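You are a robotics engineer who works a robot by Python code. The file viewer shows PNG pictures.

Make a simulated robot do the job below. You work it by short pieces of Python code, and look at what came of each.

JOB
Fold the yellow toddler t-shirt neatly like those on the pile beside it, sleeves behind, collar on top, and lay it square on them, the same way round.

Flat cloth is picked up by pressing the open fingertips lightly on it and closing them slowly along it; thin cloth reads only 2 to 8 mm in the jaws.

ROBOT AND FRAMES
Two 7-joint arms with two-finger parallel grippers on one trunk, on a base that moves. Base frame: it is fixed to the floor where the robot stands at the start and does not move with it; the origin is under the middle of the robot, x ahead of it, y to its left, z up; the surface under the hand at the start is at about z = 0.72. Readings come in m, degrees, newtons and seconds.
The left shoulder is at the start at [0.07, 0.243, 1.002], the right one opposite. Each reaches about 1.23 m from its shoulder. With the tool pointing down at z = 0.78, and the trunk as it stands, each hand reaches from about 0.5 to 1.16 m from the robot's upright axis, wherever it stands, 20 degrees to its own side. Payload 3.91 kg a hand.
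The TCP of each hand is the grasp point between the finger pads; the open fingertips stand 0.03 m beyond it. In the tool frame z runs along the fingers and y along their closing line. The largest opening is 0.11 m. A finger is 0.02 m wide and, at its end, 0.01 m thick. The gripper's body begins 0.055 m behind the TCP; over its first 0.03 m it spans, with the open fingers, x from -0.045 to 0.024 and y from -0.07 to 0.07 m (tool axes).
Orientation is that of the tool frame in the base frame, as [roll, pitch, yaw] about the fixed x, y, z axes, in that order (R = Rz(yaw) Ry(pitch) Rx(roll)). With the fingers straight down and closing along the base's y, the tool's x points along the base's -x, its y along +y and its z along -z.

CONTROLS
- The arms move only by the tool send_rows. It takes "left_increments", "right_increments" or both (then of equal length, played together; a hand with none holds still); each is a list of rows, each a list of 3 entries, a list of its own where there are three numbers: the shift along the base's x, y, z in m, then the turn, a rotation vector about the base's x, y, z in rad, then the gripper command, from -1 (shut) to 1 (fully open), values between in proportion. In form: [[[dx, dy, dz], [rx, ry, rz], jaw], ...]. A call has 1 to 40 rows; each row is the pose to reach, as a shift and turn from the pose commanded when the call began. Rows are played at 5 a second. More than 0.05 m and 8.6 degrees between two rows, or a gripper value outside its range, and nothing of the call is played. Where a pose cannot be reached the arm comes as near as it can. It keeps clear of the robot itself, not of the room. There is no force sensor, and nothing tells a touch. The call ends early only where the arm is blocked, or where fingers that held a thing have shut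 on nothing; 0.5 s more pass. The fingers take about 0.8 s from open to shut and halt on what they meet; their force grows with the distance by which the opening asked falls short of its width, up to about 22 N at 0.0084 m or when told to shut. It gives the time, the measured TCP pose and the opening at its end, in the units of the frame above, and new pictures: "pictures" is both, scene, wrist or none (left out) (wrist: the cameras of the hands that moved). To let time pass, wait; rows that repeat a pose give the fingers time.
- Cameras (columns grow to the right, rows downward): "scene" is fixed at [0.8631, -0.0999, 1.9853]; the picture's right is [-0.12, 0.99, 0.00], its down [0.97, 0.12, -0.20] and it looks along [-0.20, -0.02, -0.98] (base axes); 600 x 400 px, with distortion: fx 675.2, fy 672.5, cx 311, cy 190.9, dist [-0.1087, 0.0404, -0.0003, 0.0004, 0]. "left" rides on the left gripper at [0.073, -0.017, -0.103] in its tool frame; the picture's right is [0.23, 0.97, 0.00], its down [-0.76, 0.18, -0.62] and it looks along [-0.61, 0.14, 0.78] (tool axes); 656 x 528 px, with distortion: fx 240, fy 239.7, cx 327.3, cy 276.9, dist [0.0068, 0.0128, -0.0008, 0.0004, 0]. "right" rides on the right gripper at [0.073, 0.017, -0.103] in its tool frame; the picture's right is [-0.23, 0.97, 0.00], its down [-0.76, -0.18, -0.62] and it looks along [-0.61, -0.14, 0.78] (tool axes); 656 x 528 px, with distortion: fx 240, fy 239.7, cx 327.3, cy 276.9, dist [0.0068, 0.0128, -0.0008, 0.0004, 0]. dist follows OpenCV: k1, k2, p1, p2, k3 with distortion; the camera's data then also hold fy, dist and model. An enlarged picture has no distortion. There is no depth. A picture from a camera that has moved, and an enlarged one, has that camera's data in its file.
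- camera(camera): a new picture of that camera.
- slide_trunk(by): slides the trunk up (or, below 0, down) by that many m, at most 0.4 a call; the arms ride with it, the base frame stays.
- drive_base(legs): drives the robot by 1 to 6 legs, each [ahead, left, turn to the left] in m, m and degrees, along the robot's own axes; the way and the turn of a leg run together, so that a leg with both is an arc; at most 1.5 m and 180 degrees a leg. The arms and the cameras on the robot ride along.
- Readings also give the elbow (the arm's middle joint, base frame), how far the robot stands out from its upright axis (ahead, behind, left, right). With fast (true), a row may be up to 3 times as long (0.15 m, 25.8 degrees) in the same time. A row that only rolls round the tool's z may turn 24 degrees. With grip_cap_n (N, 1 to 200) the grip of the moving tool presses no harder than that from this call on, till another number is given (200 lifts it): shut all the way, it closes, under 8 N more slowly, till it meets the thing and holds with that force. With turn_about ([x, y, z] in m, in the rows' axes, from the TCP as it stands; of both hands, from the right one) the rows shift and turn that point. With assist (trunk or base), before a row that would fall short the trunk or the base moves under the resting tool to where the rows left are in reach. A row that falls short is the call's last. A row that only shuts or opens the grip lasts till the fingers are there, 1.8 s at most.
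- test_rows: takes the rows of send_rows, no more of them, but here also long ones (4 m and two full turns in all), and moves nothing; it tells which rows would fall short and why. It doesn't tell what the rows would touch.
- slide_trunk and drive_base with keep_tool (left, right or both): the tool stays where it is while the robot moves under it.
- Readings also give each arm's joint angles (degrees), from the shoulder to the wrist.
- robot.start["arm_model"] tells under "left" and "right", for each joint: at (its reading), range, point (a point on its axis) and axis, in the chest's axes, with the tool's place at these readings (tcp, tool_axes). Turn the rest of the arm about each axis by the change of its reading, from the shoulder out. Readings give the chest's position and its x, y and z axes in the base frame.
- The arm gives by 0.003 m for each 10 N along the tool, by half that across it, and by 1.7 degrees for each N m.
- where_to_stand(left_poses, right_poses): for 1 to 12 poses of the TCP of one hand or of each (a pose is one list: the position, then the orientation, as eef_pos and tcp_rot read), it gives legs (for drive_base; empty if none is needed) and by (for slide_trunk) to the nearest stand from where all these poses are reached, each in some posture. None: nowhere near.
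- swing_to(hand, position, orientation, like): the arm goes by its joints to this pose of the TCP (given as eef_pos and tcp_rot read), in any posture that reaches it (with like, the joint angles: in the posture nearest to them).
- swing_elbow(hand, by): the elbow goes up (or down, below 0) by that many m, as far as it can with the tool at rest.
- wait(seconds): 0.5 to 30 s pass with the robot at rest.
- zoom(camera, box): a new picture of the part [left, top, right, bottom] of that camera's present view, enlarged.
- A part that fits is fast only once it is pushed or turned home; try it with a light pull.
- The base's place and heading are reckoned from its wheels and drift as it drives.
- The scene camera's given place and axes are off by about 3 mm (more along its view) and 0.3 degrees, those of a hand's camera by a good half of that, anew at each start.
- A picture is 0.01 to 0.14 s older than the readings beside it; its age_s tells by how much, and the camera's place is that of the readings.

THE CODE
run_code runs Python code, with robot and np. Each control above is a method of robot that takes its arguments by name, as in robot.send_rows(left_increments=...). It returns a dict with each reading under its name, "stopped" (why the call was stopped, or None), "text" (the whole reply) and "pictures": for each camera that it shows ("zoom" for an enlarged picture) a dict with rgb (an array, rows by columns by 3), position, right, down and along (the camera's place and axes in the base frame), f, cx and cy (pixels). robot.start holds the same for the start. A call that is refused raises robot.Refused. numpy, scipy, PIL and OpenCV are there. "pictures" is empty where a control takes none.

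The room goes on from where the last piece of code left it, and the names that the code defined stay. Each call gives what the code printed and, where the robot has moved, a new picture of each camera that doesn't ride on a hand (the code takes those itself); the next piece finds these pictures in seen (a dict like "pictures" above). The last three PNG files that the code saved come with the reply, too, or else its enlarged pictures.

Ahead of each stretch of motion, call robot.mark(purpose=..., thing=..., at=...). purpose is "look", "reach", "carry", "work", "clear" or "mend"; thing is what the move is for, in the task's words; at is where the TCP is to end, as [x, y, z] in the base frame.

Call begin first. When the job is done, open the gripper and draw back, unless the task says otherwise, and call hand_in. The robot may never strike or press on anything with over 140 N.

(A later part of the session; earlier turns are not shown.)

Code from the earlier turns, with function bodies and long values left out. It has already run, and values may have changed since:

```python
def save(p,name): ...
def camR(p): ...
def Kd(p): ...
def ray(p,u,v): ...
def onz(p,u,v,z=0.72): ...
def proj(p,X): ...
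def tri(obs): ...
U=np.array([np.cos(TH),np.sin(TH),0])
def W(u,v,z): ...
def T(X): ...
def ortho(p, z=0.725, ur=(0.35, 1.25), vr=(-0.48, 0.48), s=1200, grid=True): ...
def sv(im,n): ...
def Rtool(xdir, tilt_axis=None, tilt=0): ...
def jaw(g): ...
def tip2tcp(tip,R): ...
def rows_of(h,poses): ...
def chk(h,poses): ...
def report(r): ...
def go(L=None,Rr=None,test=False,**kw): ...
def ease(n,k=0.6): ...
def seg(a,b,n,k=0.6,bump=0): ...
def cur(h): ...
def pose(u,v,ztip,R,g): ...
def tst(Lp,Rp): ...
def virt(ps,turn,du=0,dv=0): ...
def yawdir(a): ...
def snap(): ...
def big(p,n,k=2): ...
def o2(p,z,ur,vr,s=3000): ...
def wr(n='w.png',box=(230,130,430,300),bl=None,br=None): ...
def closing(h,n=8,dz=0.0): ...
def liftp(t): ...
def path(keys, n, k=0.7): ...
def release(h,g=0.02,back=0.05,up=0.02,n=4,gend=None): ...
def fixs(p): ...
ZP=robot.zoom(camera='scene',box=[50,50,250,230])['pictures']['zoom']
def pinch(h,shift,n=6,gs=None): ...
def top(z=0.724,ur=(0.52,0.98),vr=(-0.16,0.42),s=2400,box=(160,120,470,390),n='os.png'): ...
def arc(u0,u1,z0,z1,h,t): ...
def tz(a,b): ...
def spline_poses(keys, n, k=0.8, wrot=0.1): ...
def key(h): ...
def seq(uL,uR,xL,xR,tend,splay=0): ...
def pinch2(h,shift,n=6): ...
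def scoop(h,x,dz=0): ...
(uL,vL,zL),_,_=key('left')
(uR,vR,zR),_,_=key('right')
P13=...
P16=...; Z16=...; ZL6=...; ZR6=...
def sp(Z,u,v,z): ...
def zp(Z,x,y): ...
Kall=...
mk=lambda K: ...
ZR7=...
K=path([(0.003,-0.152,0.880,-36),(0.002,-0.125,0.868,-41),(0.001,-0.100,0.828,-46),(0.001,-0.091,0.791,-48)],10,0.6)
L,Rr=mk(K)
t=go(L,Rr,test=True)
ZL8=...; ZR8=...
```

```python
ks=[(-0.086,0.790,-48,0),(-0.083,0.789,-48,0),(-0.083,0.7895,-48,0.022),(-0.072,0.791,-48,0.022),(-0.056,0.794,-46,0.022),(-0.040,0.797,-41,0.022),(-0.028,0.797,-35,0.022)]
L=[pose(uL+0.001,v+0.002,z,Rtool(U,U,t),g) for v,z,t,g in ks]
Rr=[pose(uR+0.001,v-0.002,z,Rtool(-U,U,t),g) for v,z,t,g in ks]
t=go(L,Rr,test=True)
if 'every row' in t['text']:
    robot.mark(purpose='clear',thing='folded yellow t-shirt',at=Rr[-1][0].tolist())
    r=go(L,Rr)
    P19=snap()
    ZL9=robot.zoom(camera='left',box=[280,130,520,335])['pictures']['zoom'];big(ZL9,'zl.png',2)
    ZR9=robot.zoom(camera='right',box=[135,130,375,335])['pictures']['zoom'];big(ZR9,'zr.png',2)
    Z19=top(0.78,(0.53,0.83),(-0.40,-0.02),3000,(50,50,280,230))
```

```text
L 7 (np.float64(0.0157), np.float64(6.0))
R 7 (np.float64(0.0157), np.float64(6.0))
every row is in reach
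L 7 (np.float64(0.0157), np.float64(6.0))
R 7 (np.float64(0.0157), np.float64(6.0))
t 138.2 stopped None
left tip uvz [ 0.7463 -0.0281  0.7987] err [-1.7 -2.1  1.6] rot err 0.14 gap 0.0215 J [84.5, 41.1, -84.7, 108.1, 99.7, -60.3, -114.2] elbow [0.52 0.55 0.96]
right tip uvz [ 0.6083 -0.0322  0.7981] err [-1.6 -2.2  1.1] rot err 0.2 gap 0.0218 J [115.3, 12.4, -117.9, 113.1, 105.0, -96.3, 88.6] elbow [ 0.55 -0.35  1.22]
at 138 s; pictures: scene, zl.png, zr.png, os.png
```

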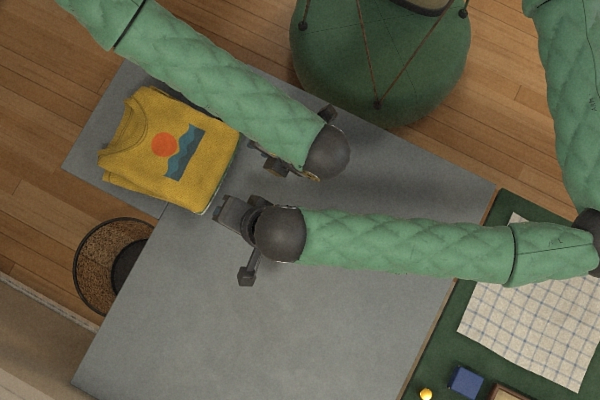

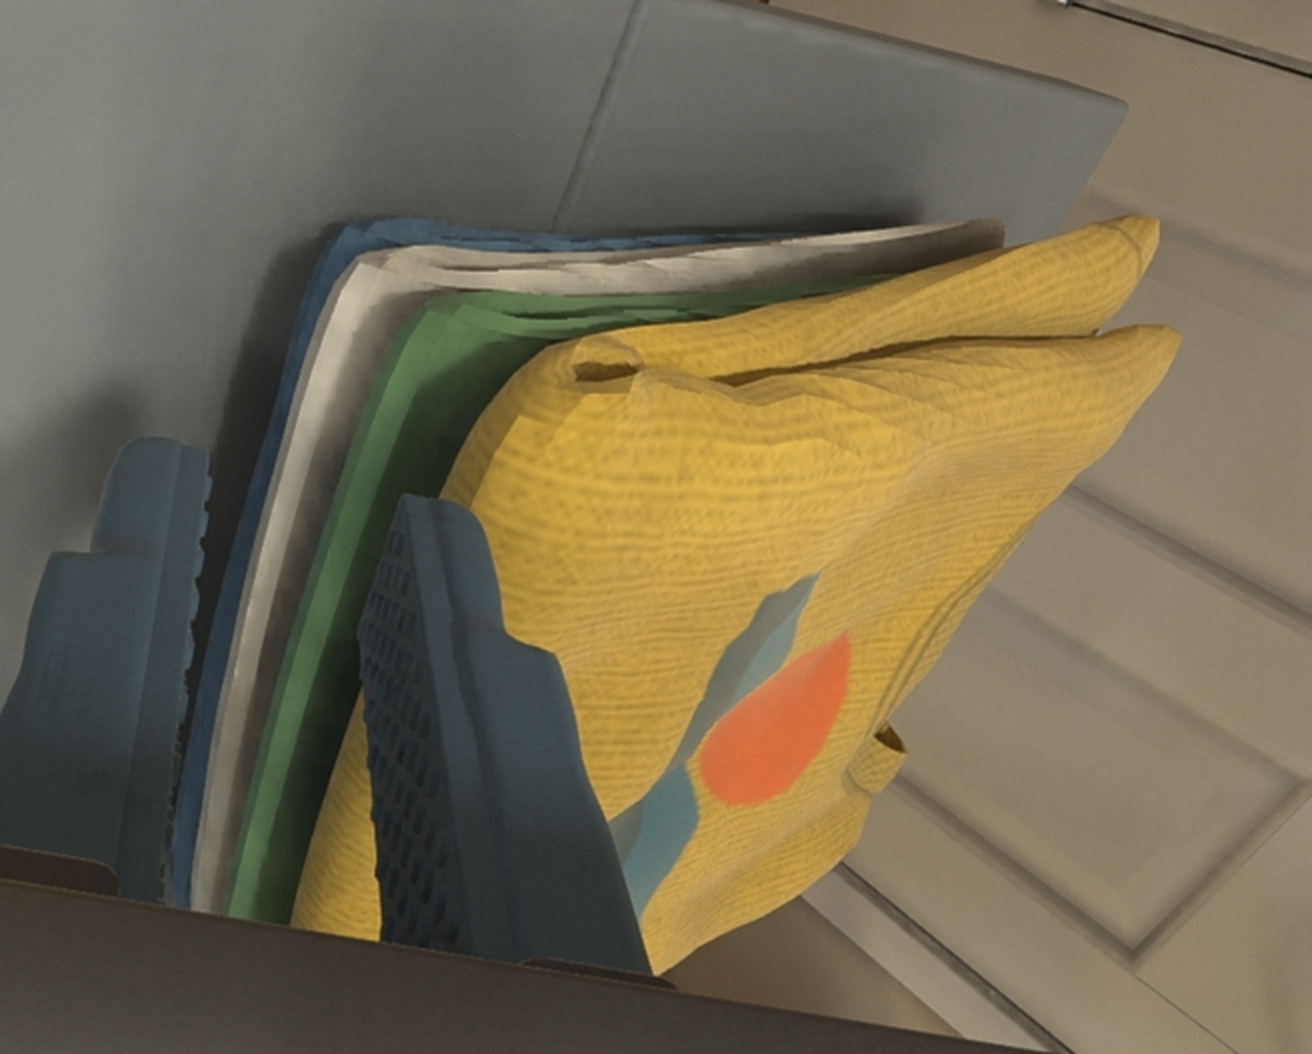

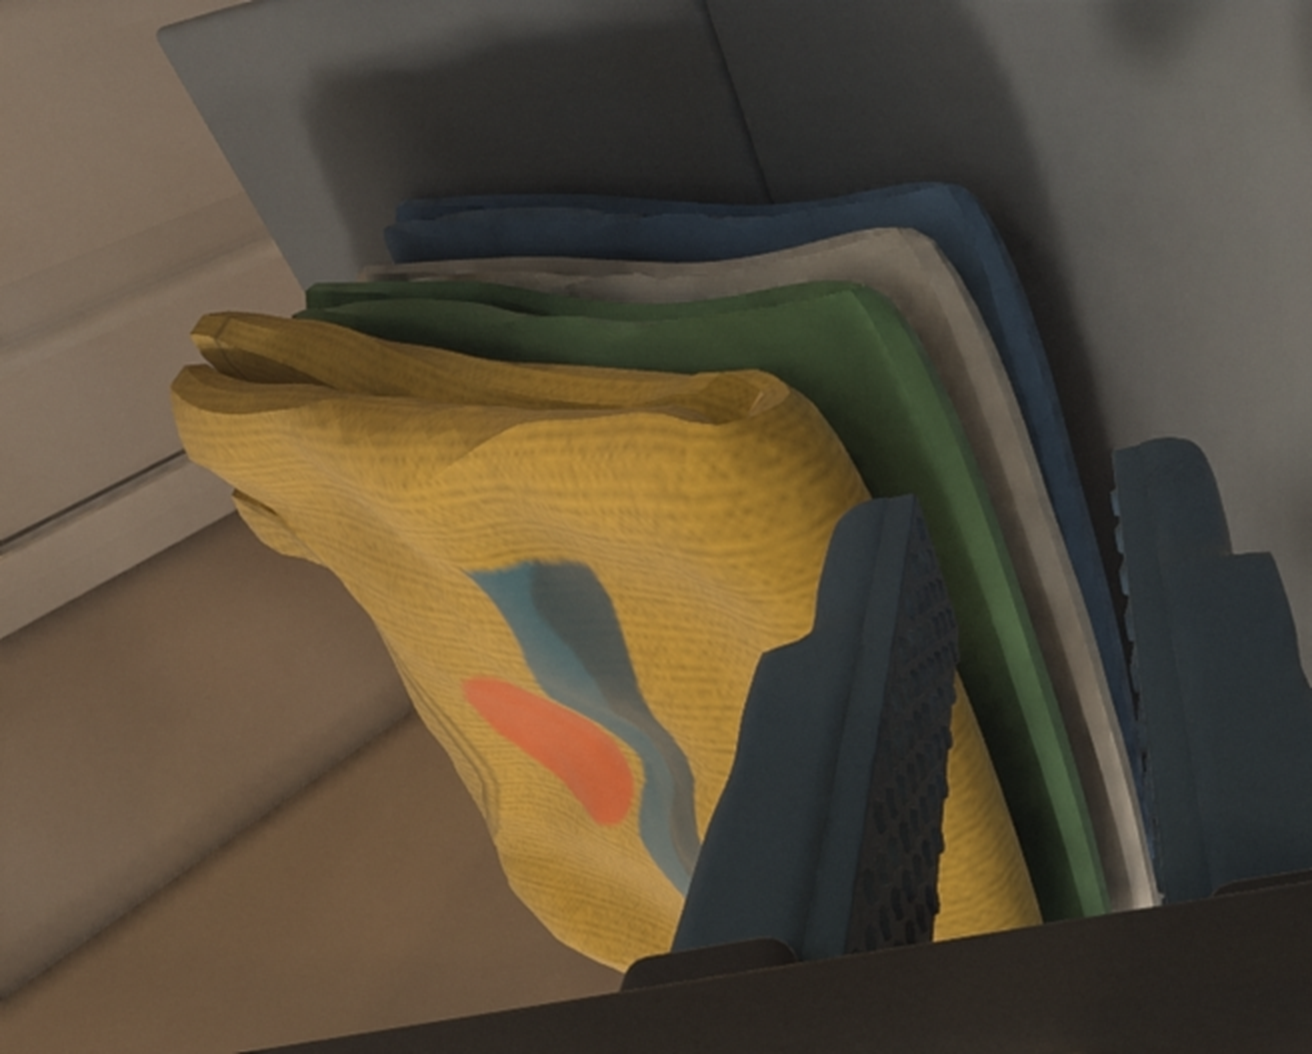

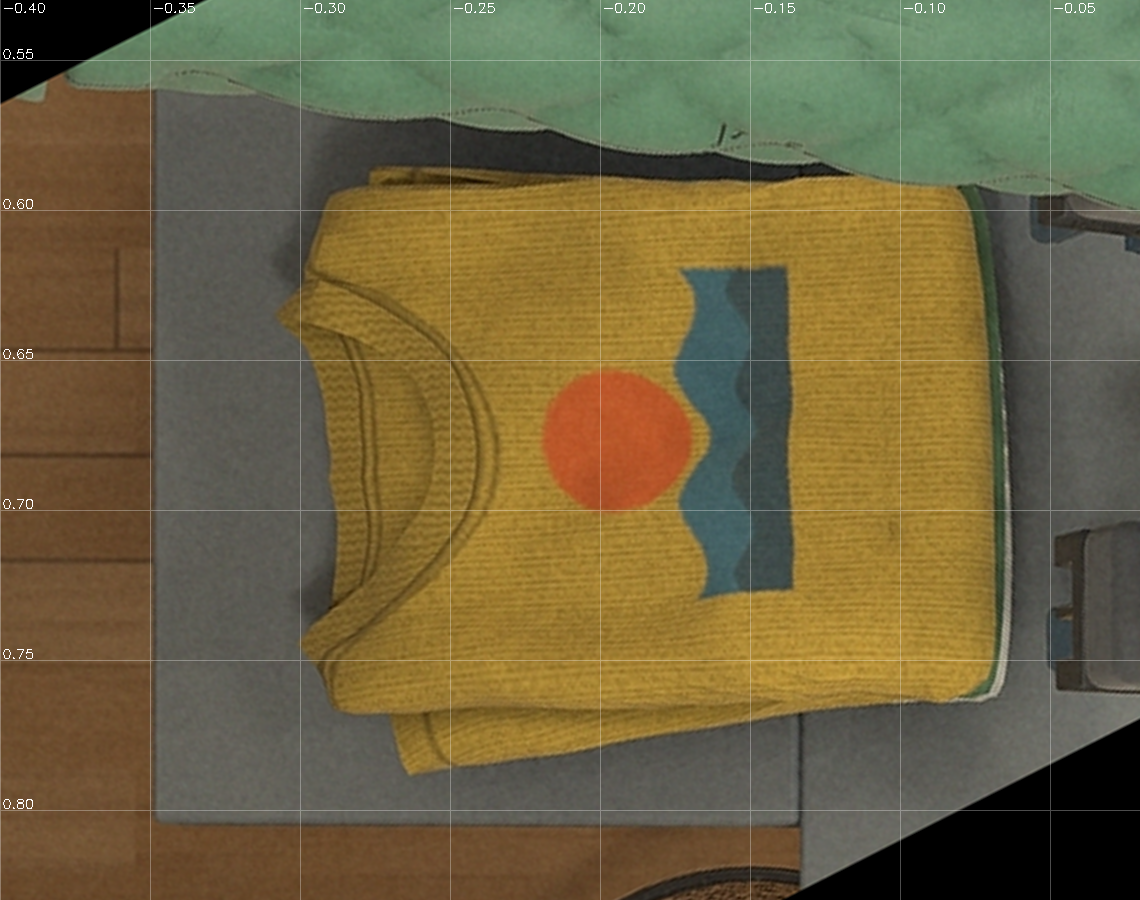

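```python
ur=(0.56,0.80);vr=(-0.37,-0.02)
a=np.hstack([ortho(P13['right'],0.728,ur,vr,2000),ortho(P19['right'],0.728,ur,vr,2000)])
b=np.hstack([ortho(P13['left'],0.745,ur,vr,2000),ortho(P19['left'],0.745,ur,vr,2000)])
sv(np.vstack([a,b]),'c.png')
print(T(P19['left']['position']),T(P19['right']['position']))
for nm,o in {'blue near corner':[zp(ZR9,948,185),zp(ZR8,1058,217)],'cream near corner':[zp(ZR9,900,230),zp(ZR8,998,275)],'green near corner':[zp(ZR9,862,288),zp(ZR8,932,350)],
 'blue near collar end':[zp(ZR9,403,203),zp(ZR8,430,181),zp(ZR7,550,220)],'green near collar end':[zp(ZR9,310,286),zp(ZR8,330,267),zp(ZR7,505,292)],
 'blue far corner':[zp(ZL9,345,226),zp(ZL8,247,267)],'cream far corner':[zp(ZL9,360,264),zp(ZL8,258,328)],'green far corner':[zp(ZL9,425,305),zp(ZL8,347,380)],
 'yellow tip near':[zp(ZR9,233,492),sp(Z19,0.635,-0.307,0.78)],'yellow hem far':[zp(ZL9,1158,218),sp(Z19,0.787,-0.264,0.78)],'yellow sh far':[zp(ZL9,1172,328),sp(Z19,0.766,-0.289,0.78)],
 'sun':[zp(ZL9,782,722),zp(ZR9,560,740),sp(Z19,0.677,-0.194,0.78)]}.items():
    X,e=tri(o);print(nm,np.round(T(X),4),e)
```

```text
[0.8191504  0.06310821 0.8971    ] [0.53599983 0.05841704 0.8974    ]
blue near corner [ 0.584  -0.0844  0.7352] [[0.5, -1.4], [-0.9, 1.6]]
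cream near corner [ 0.5851 -0.0813  0.752 ] [[0.7, -1.4], [-1.1, 1.6]]
green near corner [ 0.5921 -0.0874  0.7582] [[-0.3, 0.5], [0.6, -0.5]]
blue near collar end [ 0.5838 -0.2787  0.722 ] [[-0.7, -0.4], [0.6, 0.1], [0.1, 0.3]]
green near collar end [ 0.5904 -0.266   0.76  ] [[-0.4, 0.5], [0.9, 0.7], [-0.3, -1.2]]
blue far corner [ 0.7584 -0.094   0.7168] [[-0.4, -0.9], [0.7, 1.1]]
cream far corner [ 0.761  -0.0768  0.7426] [[-0.2, -0.3], [0.3, 0.4]]
green far corner [ 0.7597 -0.0803  0.7564] [[0.5, 0.7], [-0.8, -0.7]]
yellow tip near [ 0.6345 -0.3042  0.7888] [[4.1, 2.9], [0.3, -2.5]]
yellow hem far [ 0.7878 -0.2635  0.7814] [[-1.3, 1.8], [-0.4, 0.7]]
yellow sh far [ 0.7671 -0.2848  0.7903] [[-0.8, 0.9], [-0.2, 0.4]]
sun [ 0.6799 -0.1878  0.7971] [[-1.4, -0.9], [-2.9, 0.1], [0.3, 0.8]]
at 138 s; pictures: c.png
```

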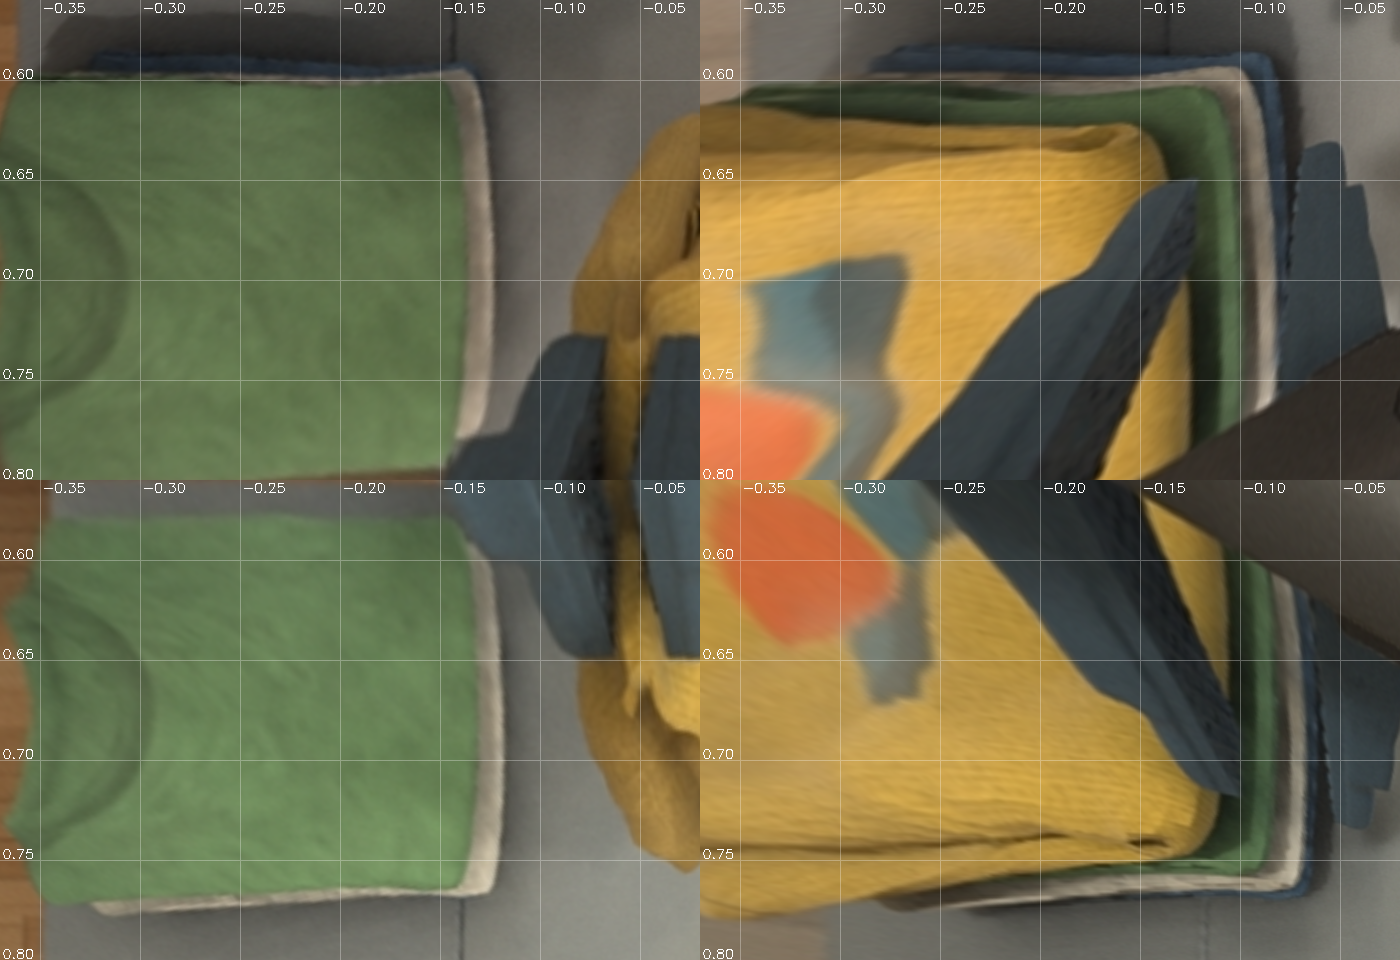

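```python
KA=path([(0,-0.028,0.797,-35,0.022),(0,-0.032,0.762,-28,0.0),(0,-0.045,0.735,-25,0),(0,-0.060,0.7295,-25,0)],7,0.3)
KB=np.array([(0,v,0.7295,-25,0) for v in -0.060-0.060*ease(9,0.4)])
K=np.vstack([KA,KB]);K[2:,4]=0
L=[pose(0.748,v+0.002,z,Rtool(U,U,t),g) for _,v,z,t,g in K]
Rr=[pose(0.613,v-0.002,z,Rtool(-U,U,t),g) for _,v,z,t,g in K]
t=go(L,Rr,test=True)
if 'every row' in t['text']:
    robot.mark(purpose='mend',thing='pile of folded t-shirts',at=Rr[-1][0].tolist())
    r=go(L,Rr)
    P20=snap();big(P20['left'],'l.png',1.8);big(P20['right'],'r.png',1.8)
    Z20=top(0.78,(0.53,0.83),(-0.40,-0.02),3000,(50,50,280,230))
```

```text
L 16 (np.float64(0.0141), np.float64(2.42))
R 16 (np.float64(0.0141), np.float64(2.42))
every row is in reach
L 16 (np.float64(0.0141), np.float64(2.42))
R 16 (np.float64(0.0141), np.float64(2.42))
t 142.6 stopped None
left tip uvz [ 0.7468 -0.119   0.732 ] err [-1.2 -0.9  2.4] rot err 0.22 gap 0.0 J [85.1, 29.0, -90.5, 102.3, 91.3, -63.5, -105.9] elbow [0.58 0.45 0.96]
right tip uvz [ 0.6115 -0.1236  0.7311] err [-1.5 -1.6  1.6] rot err 0.2 gap 0.0 J [112.3, 25.0, -122.4, 119.9, 95.1, -86.0, 85.8] elbow [ 0.52 -0.46  1.17]
at 143 s; pictures: scene, l.png, r.png, os.png
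```

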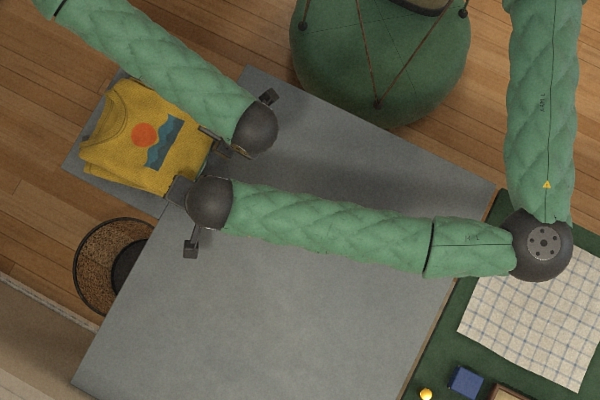

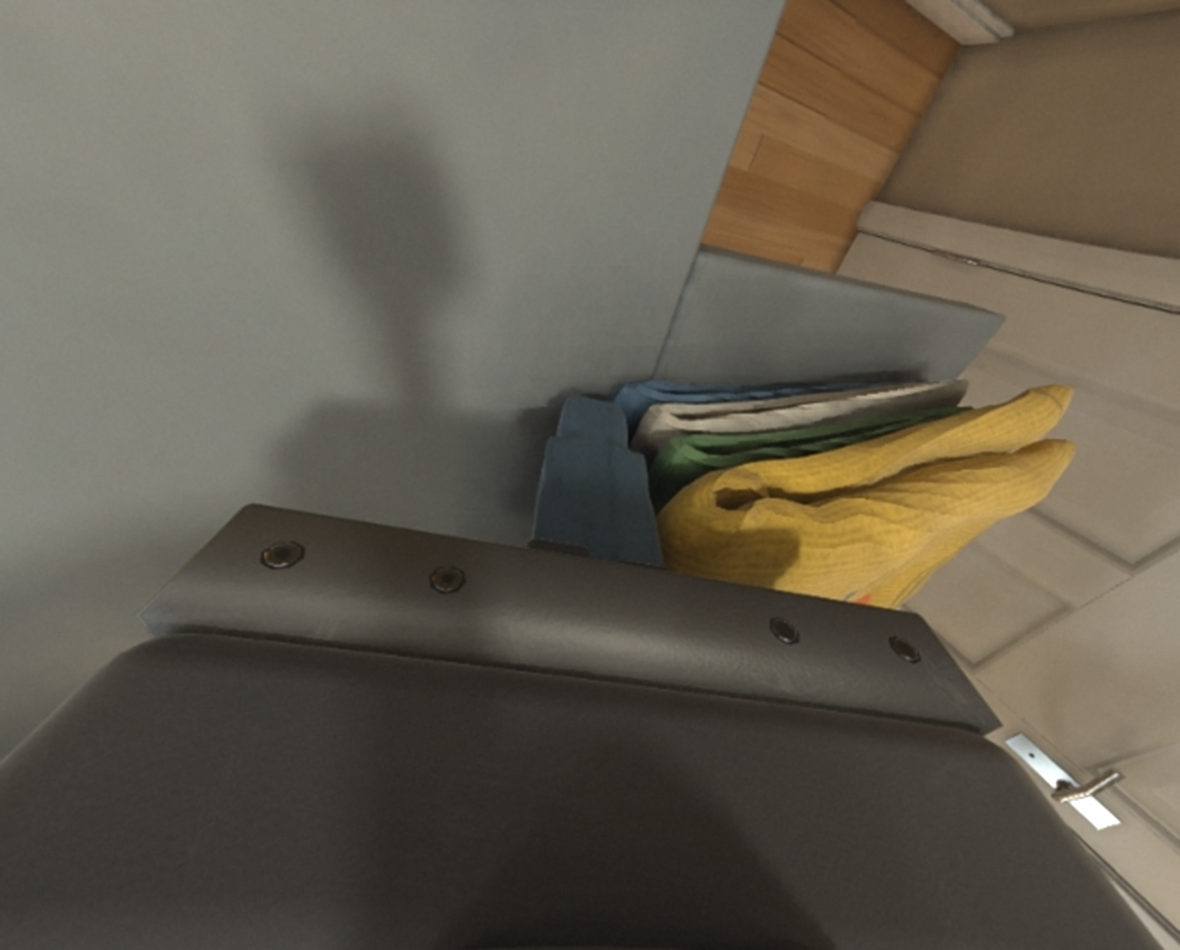

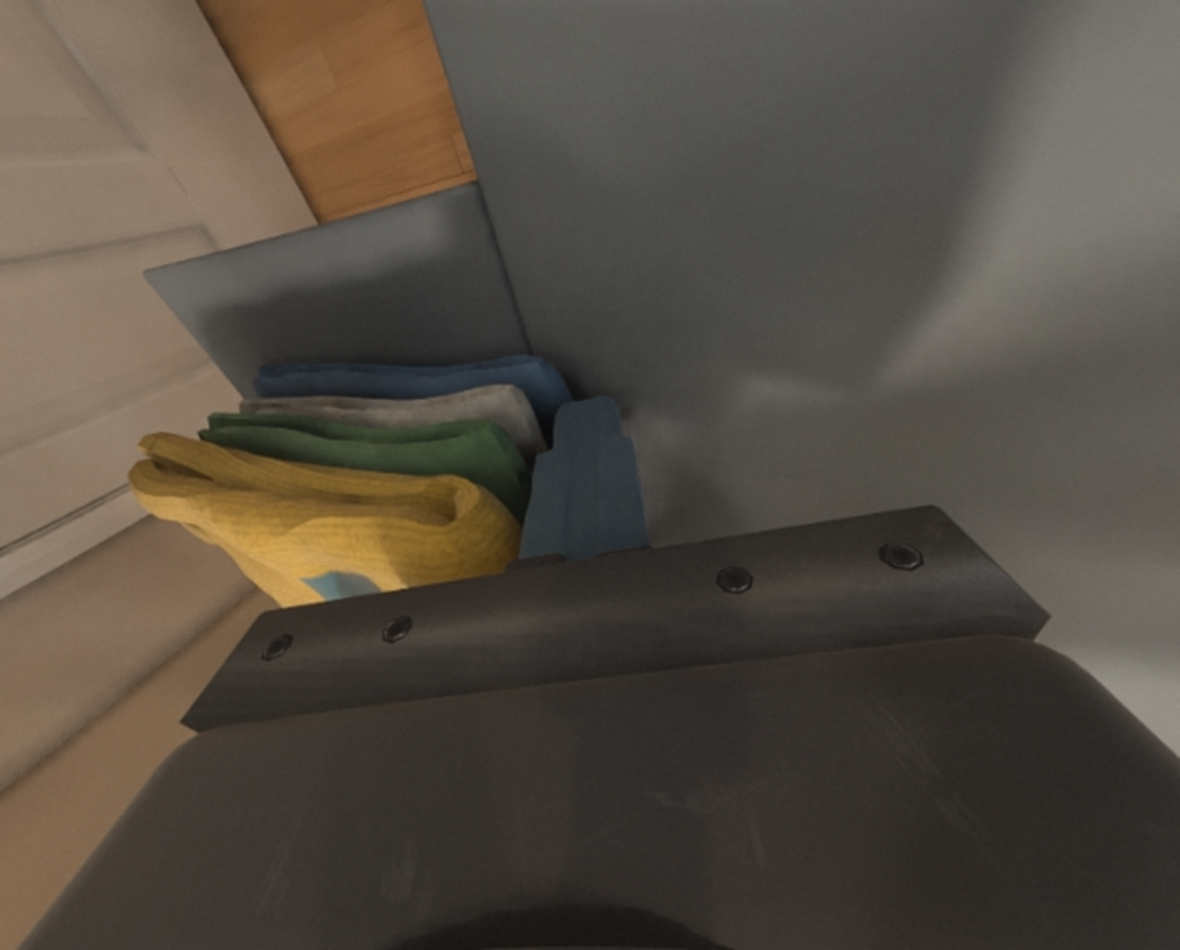

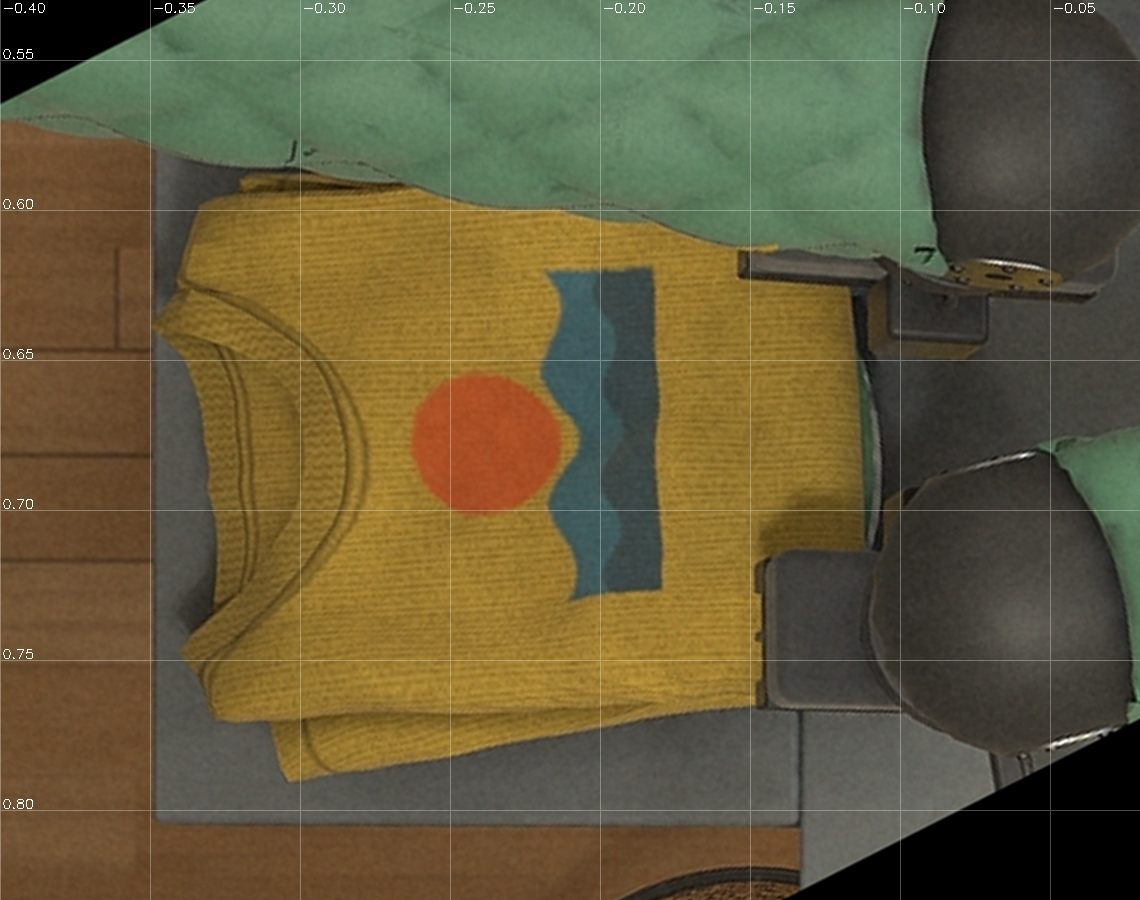

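```python
L=[pose(0.748,v+0.002,0.7295,Rtool(U,U,-25),0) for v in (-0.124,-0.128,-0.131)]
Rr=[pose(0.613,v-0.002,0.7295,Rtool(-U,U,-25),0) for v in (-0.124,-0.128,-0.131)]
robot.mark(purpose='mend',thing='pile of folded t-shirts',at=Rr[-1][0].tolist())
r=go(L,Rr)
KL=path([(0.748,-0.129,0.7295,-25,0),(0.752,-0.104,0.738,-23,0),(0.790,-0.092,0.757,-16,0),(0.822,-0.135,0.770,-8,0.015),(0.826,-0.23,0.770,0,0.03),(0.818,-0.283,0.766,0,0.03)],16,0.5)
KR=path([(0.613,-0.133,0.7295,-25,0),(0.609,-0.108,0.738,-23,0),(0.576,-0.098,0.757,-16,0),(0.552,-0.14,0.770,-8,0.015),(0.552,-0.235,0.770,0,0.03),(0.562,-0.293,0.768,0,0.03)],16,0.5)
q=lambda g:0 if g<0.012 else g
L=[pose(u,v,z,Rtool(U,U,t),q(g)) for u,v,z,t,g in KL];Rr=[pose(u,v,z,Rtool(-U,U,t),q(g)) for u,v,z,t,g in KR]
t=go(L,Rr,test=True)
if 'every row' in t['text']:
    robot.mark(purpose='mend',thing='folded yellow t-shirt, side edges',at=L[-1][0].tolist())
    r=go(L,Rr)
    P21=snap();big(P21['left'],'l.png',1.8);big(P21['right'],'r.png',1.8)
    sv(np.hstack([ortho(p,0.78,(0.55,0.83),(-0.39,-0.09),2200) for p in (P21['left'],P21['right'])]),'c.png')
```

```text
L 3 (np.float64(0.004), 0)
R 3 (np.float64(0.004), 0)
t 143.8 stopped None
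left tip uvz [ 0.7465 -0.1299  0.7316] err [-1.5 -0.8  2. ] rot err 0.22 gap 0.0 J [85.0, 27.9, -90.5, 101.7, 91.0, -63.6, -105.3] elbow [0.58 0.44 0.96]
right tip uvz [ 0.6115 -0.1348  0.7314] err [-1.5 -1.8  1.9] rot err 0.2 gap 0.0 J [112.5, 26.2, -122.7, 120.4, 94.6, -86.1, 85.2] elbow [ 0.52 -0.48  1.17]
L 16 (np.float64(0.0267), np.float64(3.2))
R 16 (np.float64(0.0259), np.float64(3.49))
every row is in reach
L 16 (np.float64(0.0267), np.float64(3.2))
R 16 (np.float64(0.0259), np.float64(3.49))
t 148.6 stopped None
left tip uvz [ 0.8171 -0.2846  0.7678] err [-0.9 -1.6  1.8] rot err 0.14 gap 0.0293 J [93.5, 0.1, -95.9, 70.1, 94.8, -85.4, -108.1] elbow [0.62 0.18 1.03]
right tip uvz [ 0.5602 -0.2941  0.7695] err [-1.7 -1.2  1.5] rot err 0.22 gap 0.03 J [115.2, 61.2, -119.7, 131.9, 93.7, -76.6, 64.8] elbow [ 0.31 -0.71  1.11]
at 149 s; pictures: scene, l.png, r.png, c.png
```

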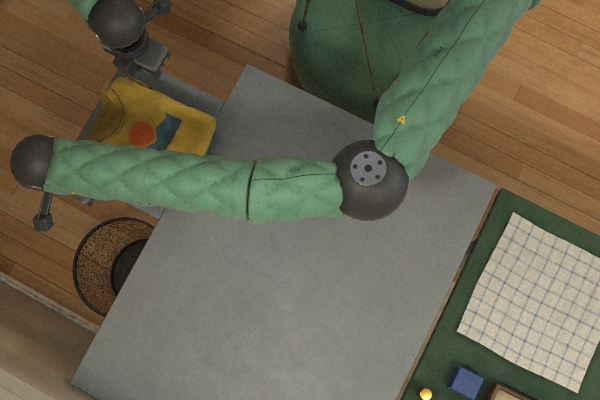

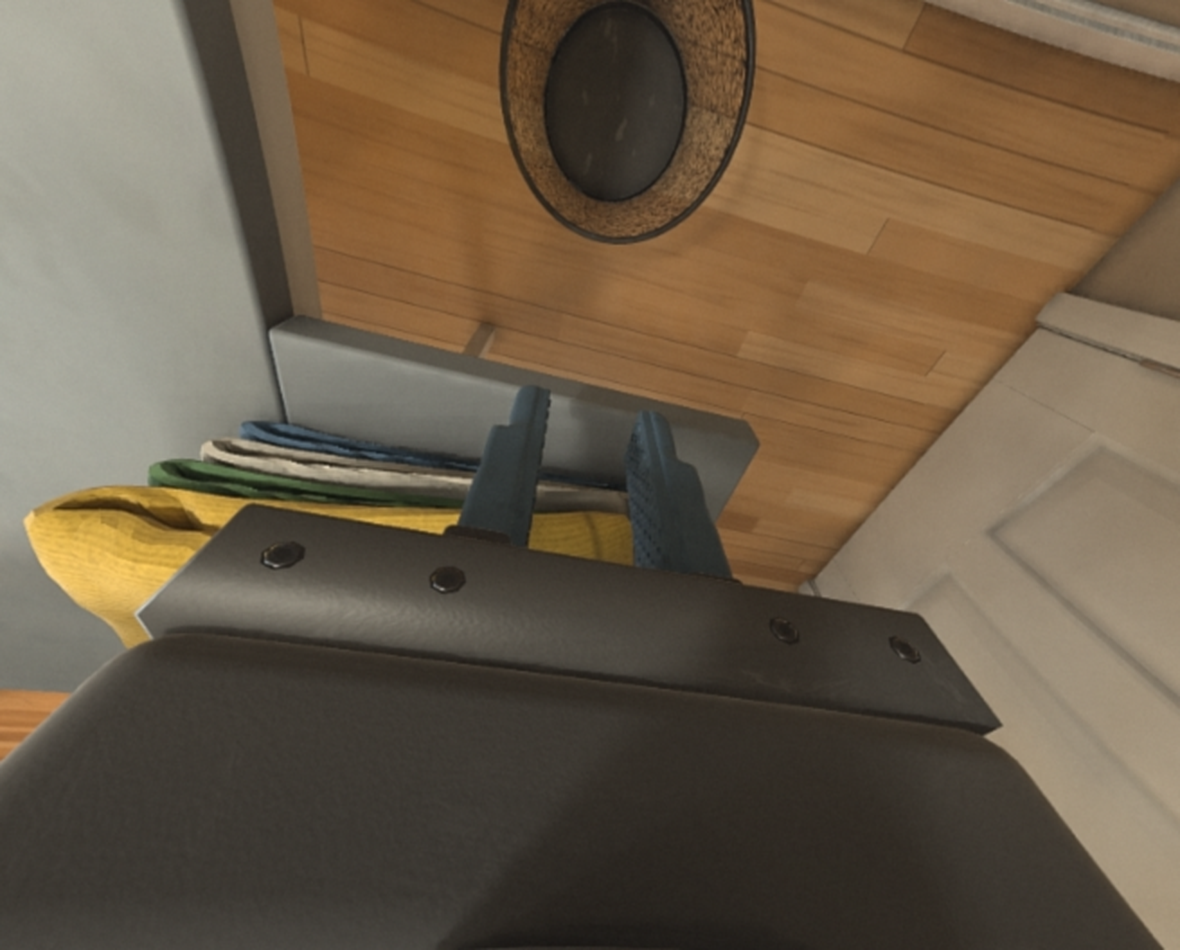

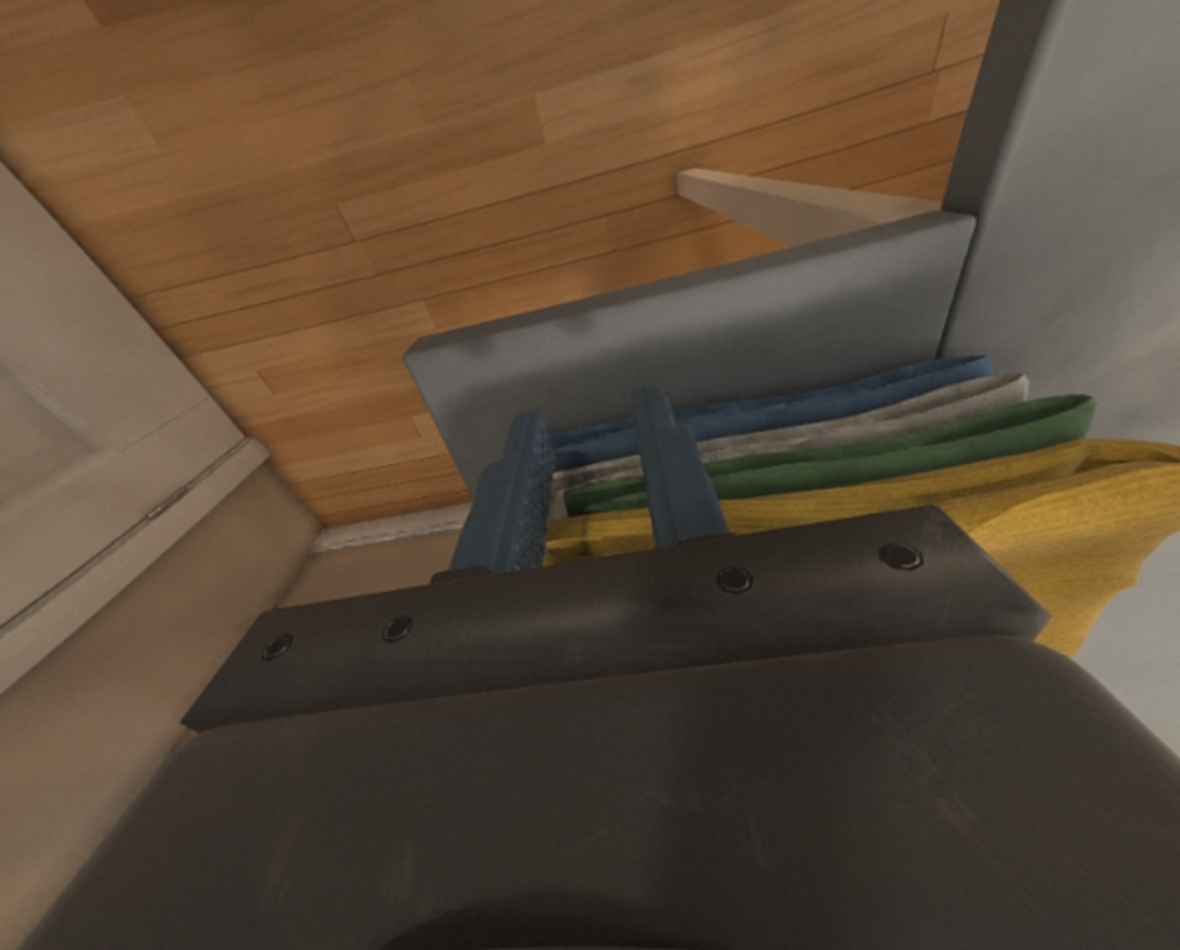

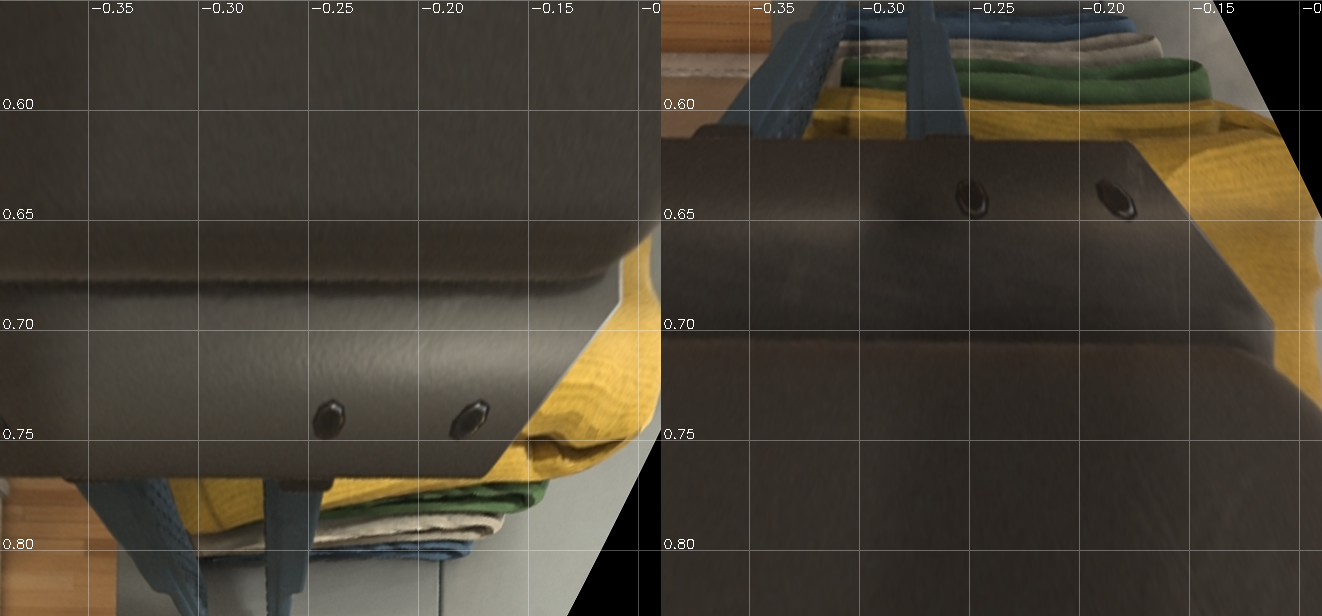

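```python
ts=ease(7,0.7)
L=[pose(0.818+(0.779-0.818)*t,-0.283,0.766+0.002*t,Rtool(U),0.03) for t in ts]
Rr=[pose(0.562+(0.585-0.562)*min(1,t*1.5),-0.293,0.768,Rtool(-U),0.03) for t in ts]
t=go(L,Rr,test=True)
if 'every row' in t['text']:
    r=go(L,Rr)
    P22=snap();wr('w.png',box=(150,150,500,330))
    Z22=top(0.785,(0.53,0.83),(-0.40,-0.02),3000,(50,50,280,230))
```

```text
L 7 (np.float64(0.0078), 0)
R 7 (np.float64(0.0069), 0)
every row is in reach
L 7 (np.float64(0.0078), 0)
R 7 (np.float64(0.0069), 0)
t 150.4 stopped None
left tip uvz [ 0.7777 -0.2849  0.7705] err [-1.3 -1.9  2.5] rot err 0.14 gap 0.0293 J [94.1, 1.6, -95.9, 76.6, 94.8, -85.1, -103.1] elbow [0.62 0.2  1.04]
right tip uvz [ 0.5831 -0.2937  0.7698] err [-1.9 -0.9  1.8] rot err 0.22 gap 0.03 J [115.4, 59.6, -120.2, 129.0, 94.5, -75.9, 63.2] elbow [ 0.32 -0.71  1.12]
at 150 s; pictures: scene, w.png, os.png
```

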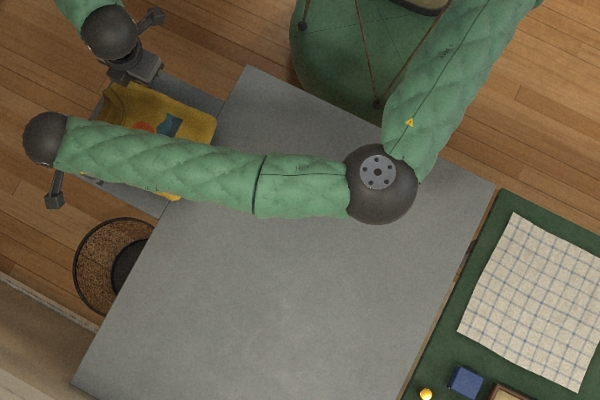

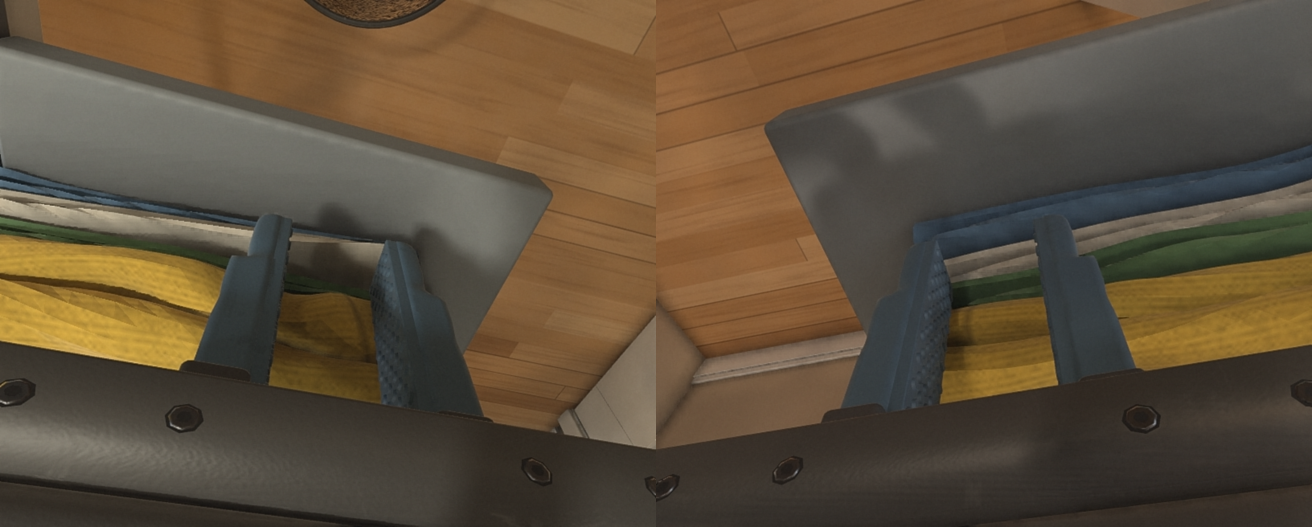

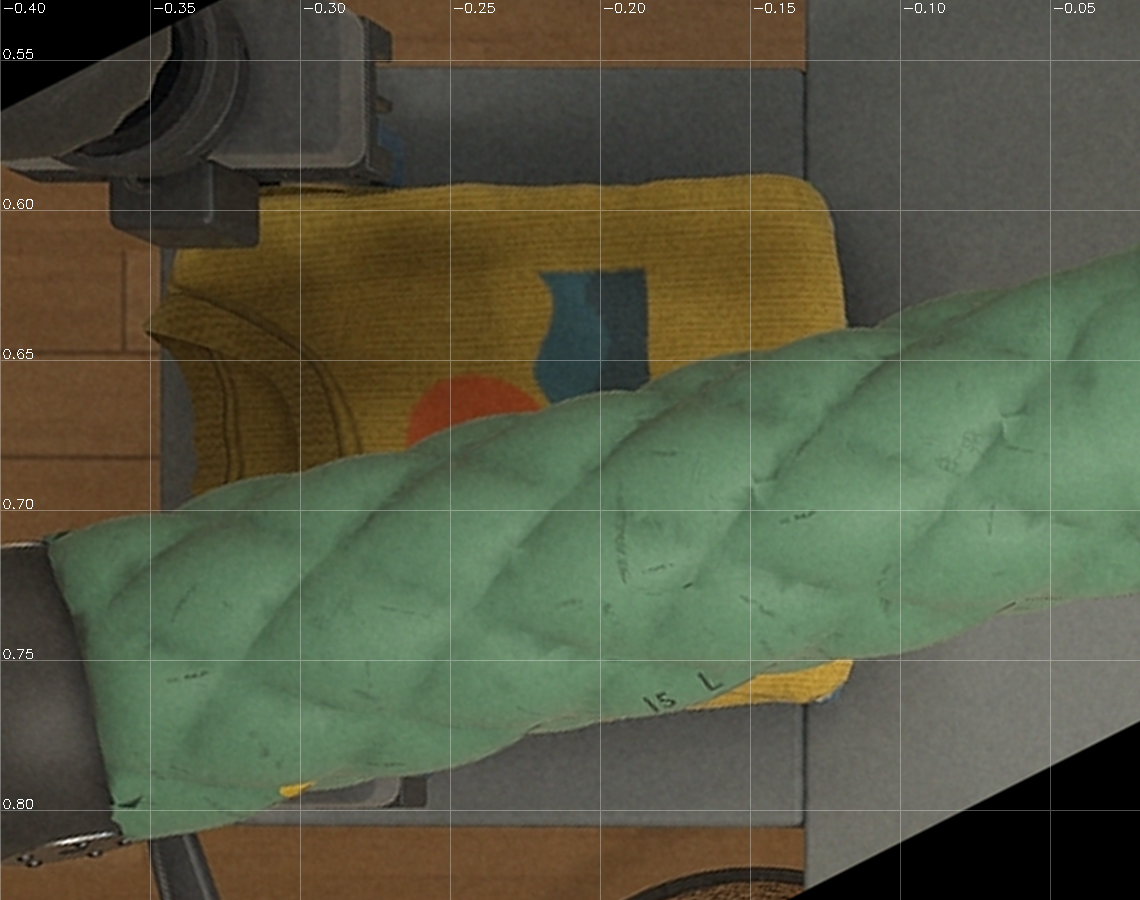

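```python
KL=path([(0.779,-0.283,0.768,0.03),(0.808,-0.283,0.774,0.03),(0.828,-0.26,0.83,0.05),(0.82,-0.12,0.92,0.11),(0.80,0.02,0.95,0.11)],16,0.8)
KR=path([(0.585,-0.293,0.768,0.03),(0.563,-0.293,0.774,0.03),(0.548,-0.30,0.83,0.05),(0.54,-0.32,0.90,0.11),(0.535,-0.335,0.95,0.11)],16,0.8)
L=[pose(u,v,z,Rtool(U),g) for u,v,z,g in KL];Rr=[pose(u,v,z,Rtool(-U),g) for u,v,z,g in KR]
t=go(L,Rr,test=True)
if 'every row' in t['text']:
    robot.mark(purpose='clear',thing='folded yellow t-shirt',at=L[-1][0].tolist())
    r=go(L,Rr)
    P23=snap()
    Z23=fixs(robot.zoom(camera='scene',box=[50,50,250,230])['pictures']['zoom'])
    sv(np.hstack([ortho(fixs(ZP),0.766,(0.54,0.82),(-0.39,-0.08),2400),ortho(Z23,0.788,(0.54,0.82),(-0.39,-0.08),2400)]),'c.png')
    big(P23['left'],'l.png',1.8);big(P23['right'],'r.png',1.8)
```

```text
L 16 (np.float64(0.0395), 0)
R 16 (np.float64(0.0196), 0)
every row is in reach
L 16 (np.float64(0.0395), 0)
R 16 (np.float64(0.0196), 0)
t 154.1 stopped None
left tip uvz [0.7989 0.0181 0.9524] err [-1.  -1.9  2.4] rot err 0.14 gap 0.1084 J [103.9, 30.4, -89.9, 94.1, 102.2, -96.0, -113.3] elbow [0.56 0.46 1.12]
right tip uvz [ 0.5333 -0.3363  0.9516] err [-1.6 -1.3  1.6] rot err 0.2 gap 0.11 J [130.0, 67.5, -112.0, 130.5, 110.7, -92.2, 58.1] elbow [ 0.23 -0.74  1.14]
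at 154 s; pictures: scene, c.png, l.png, r.png
```

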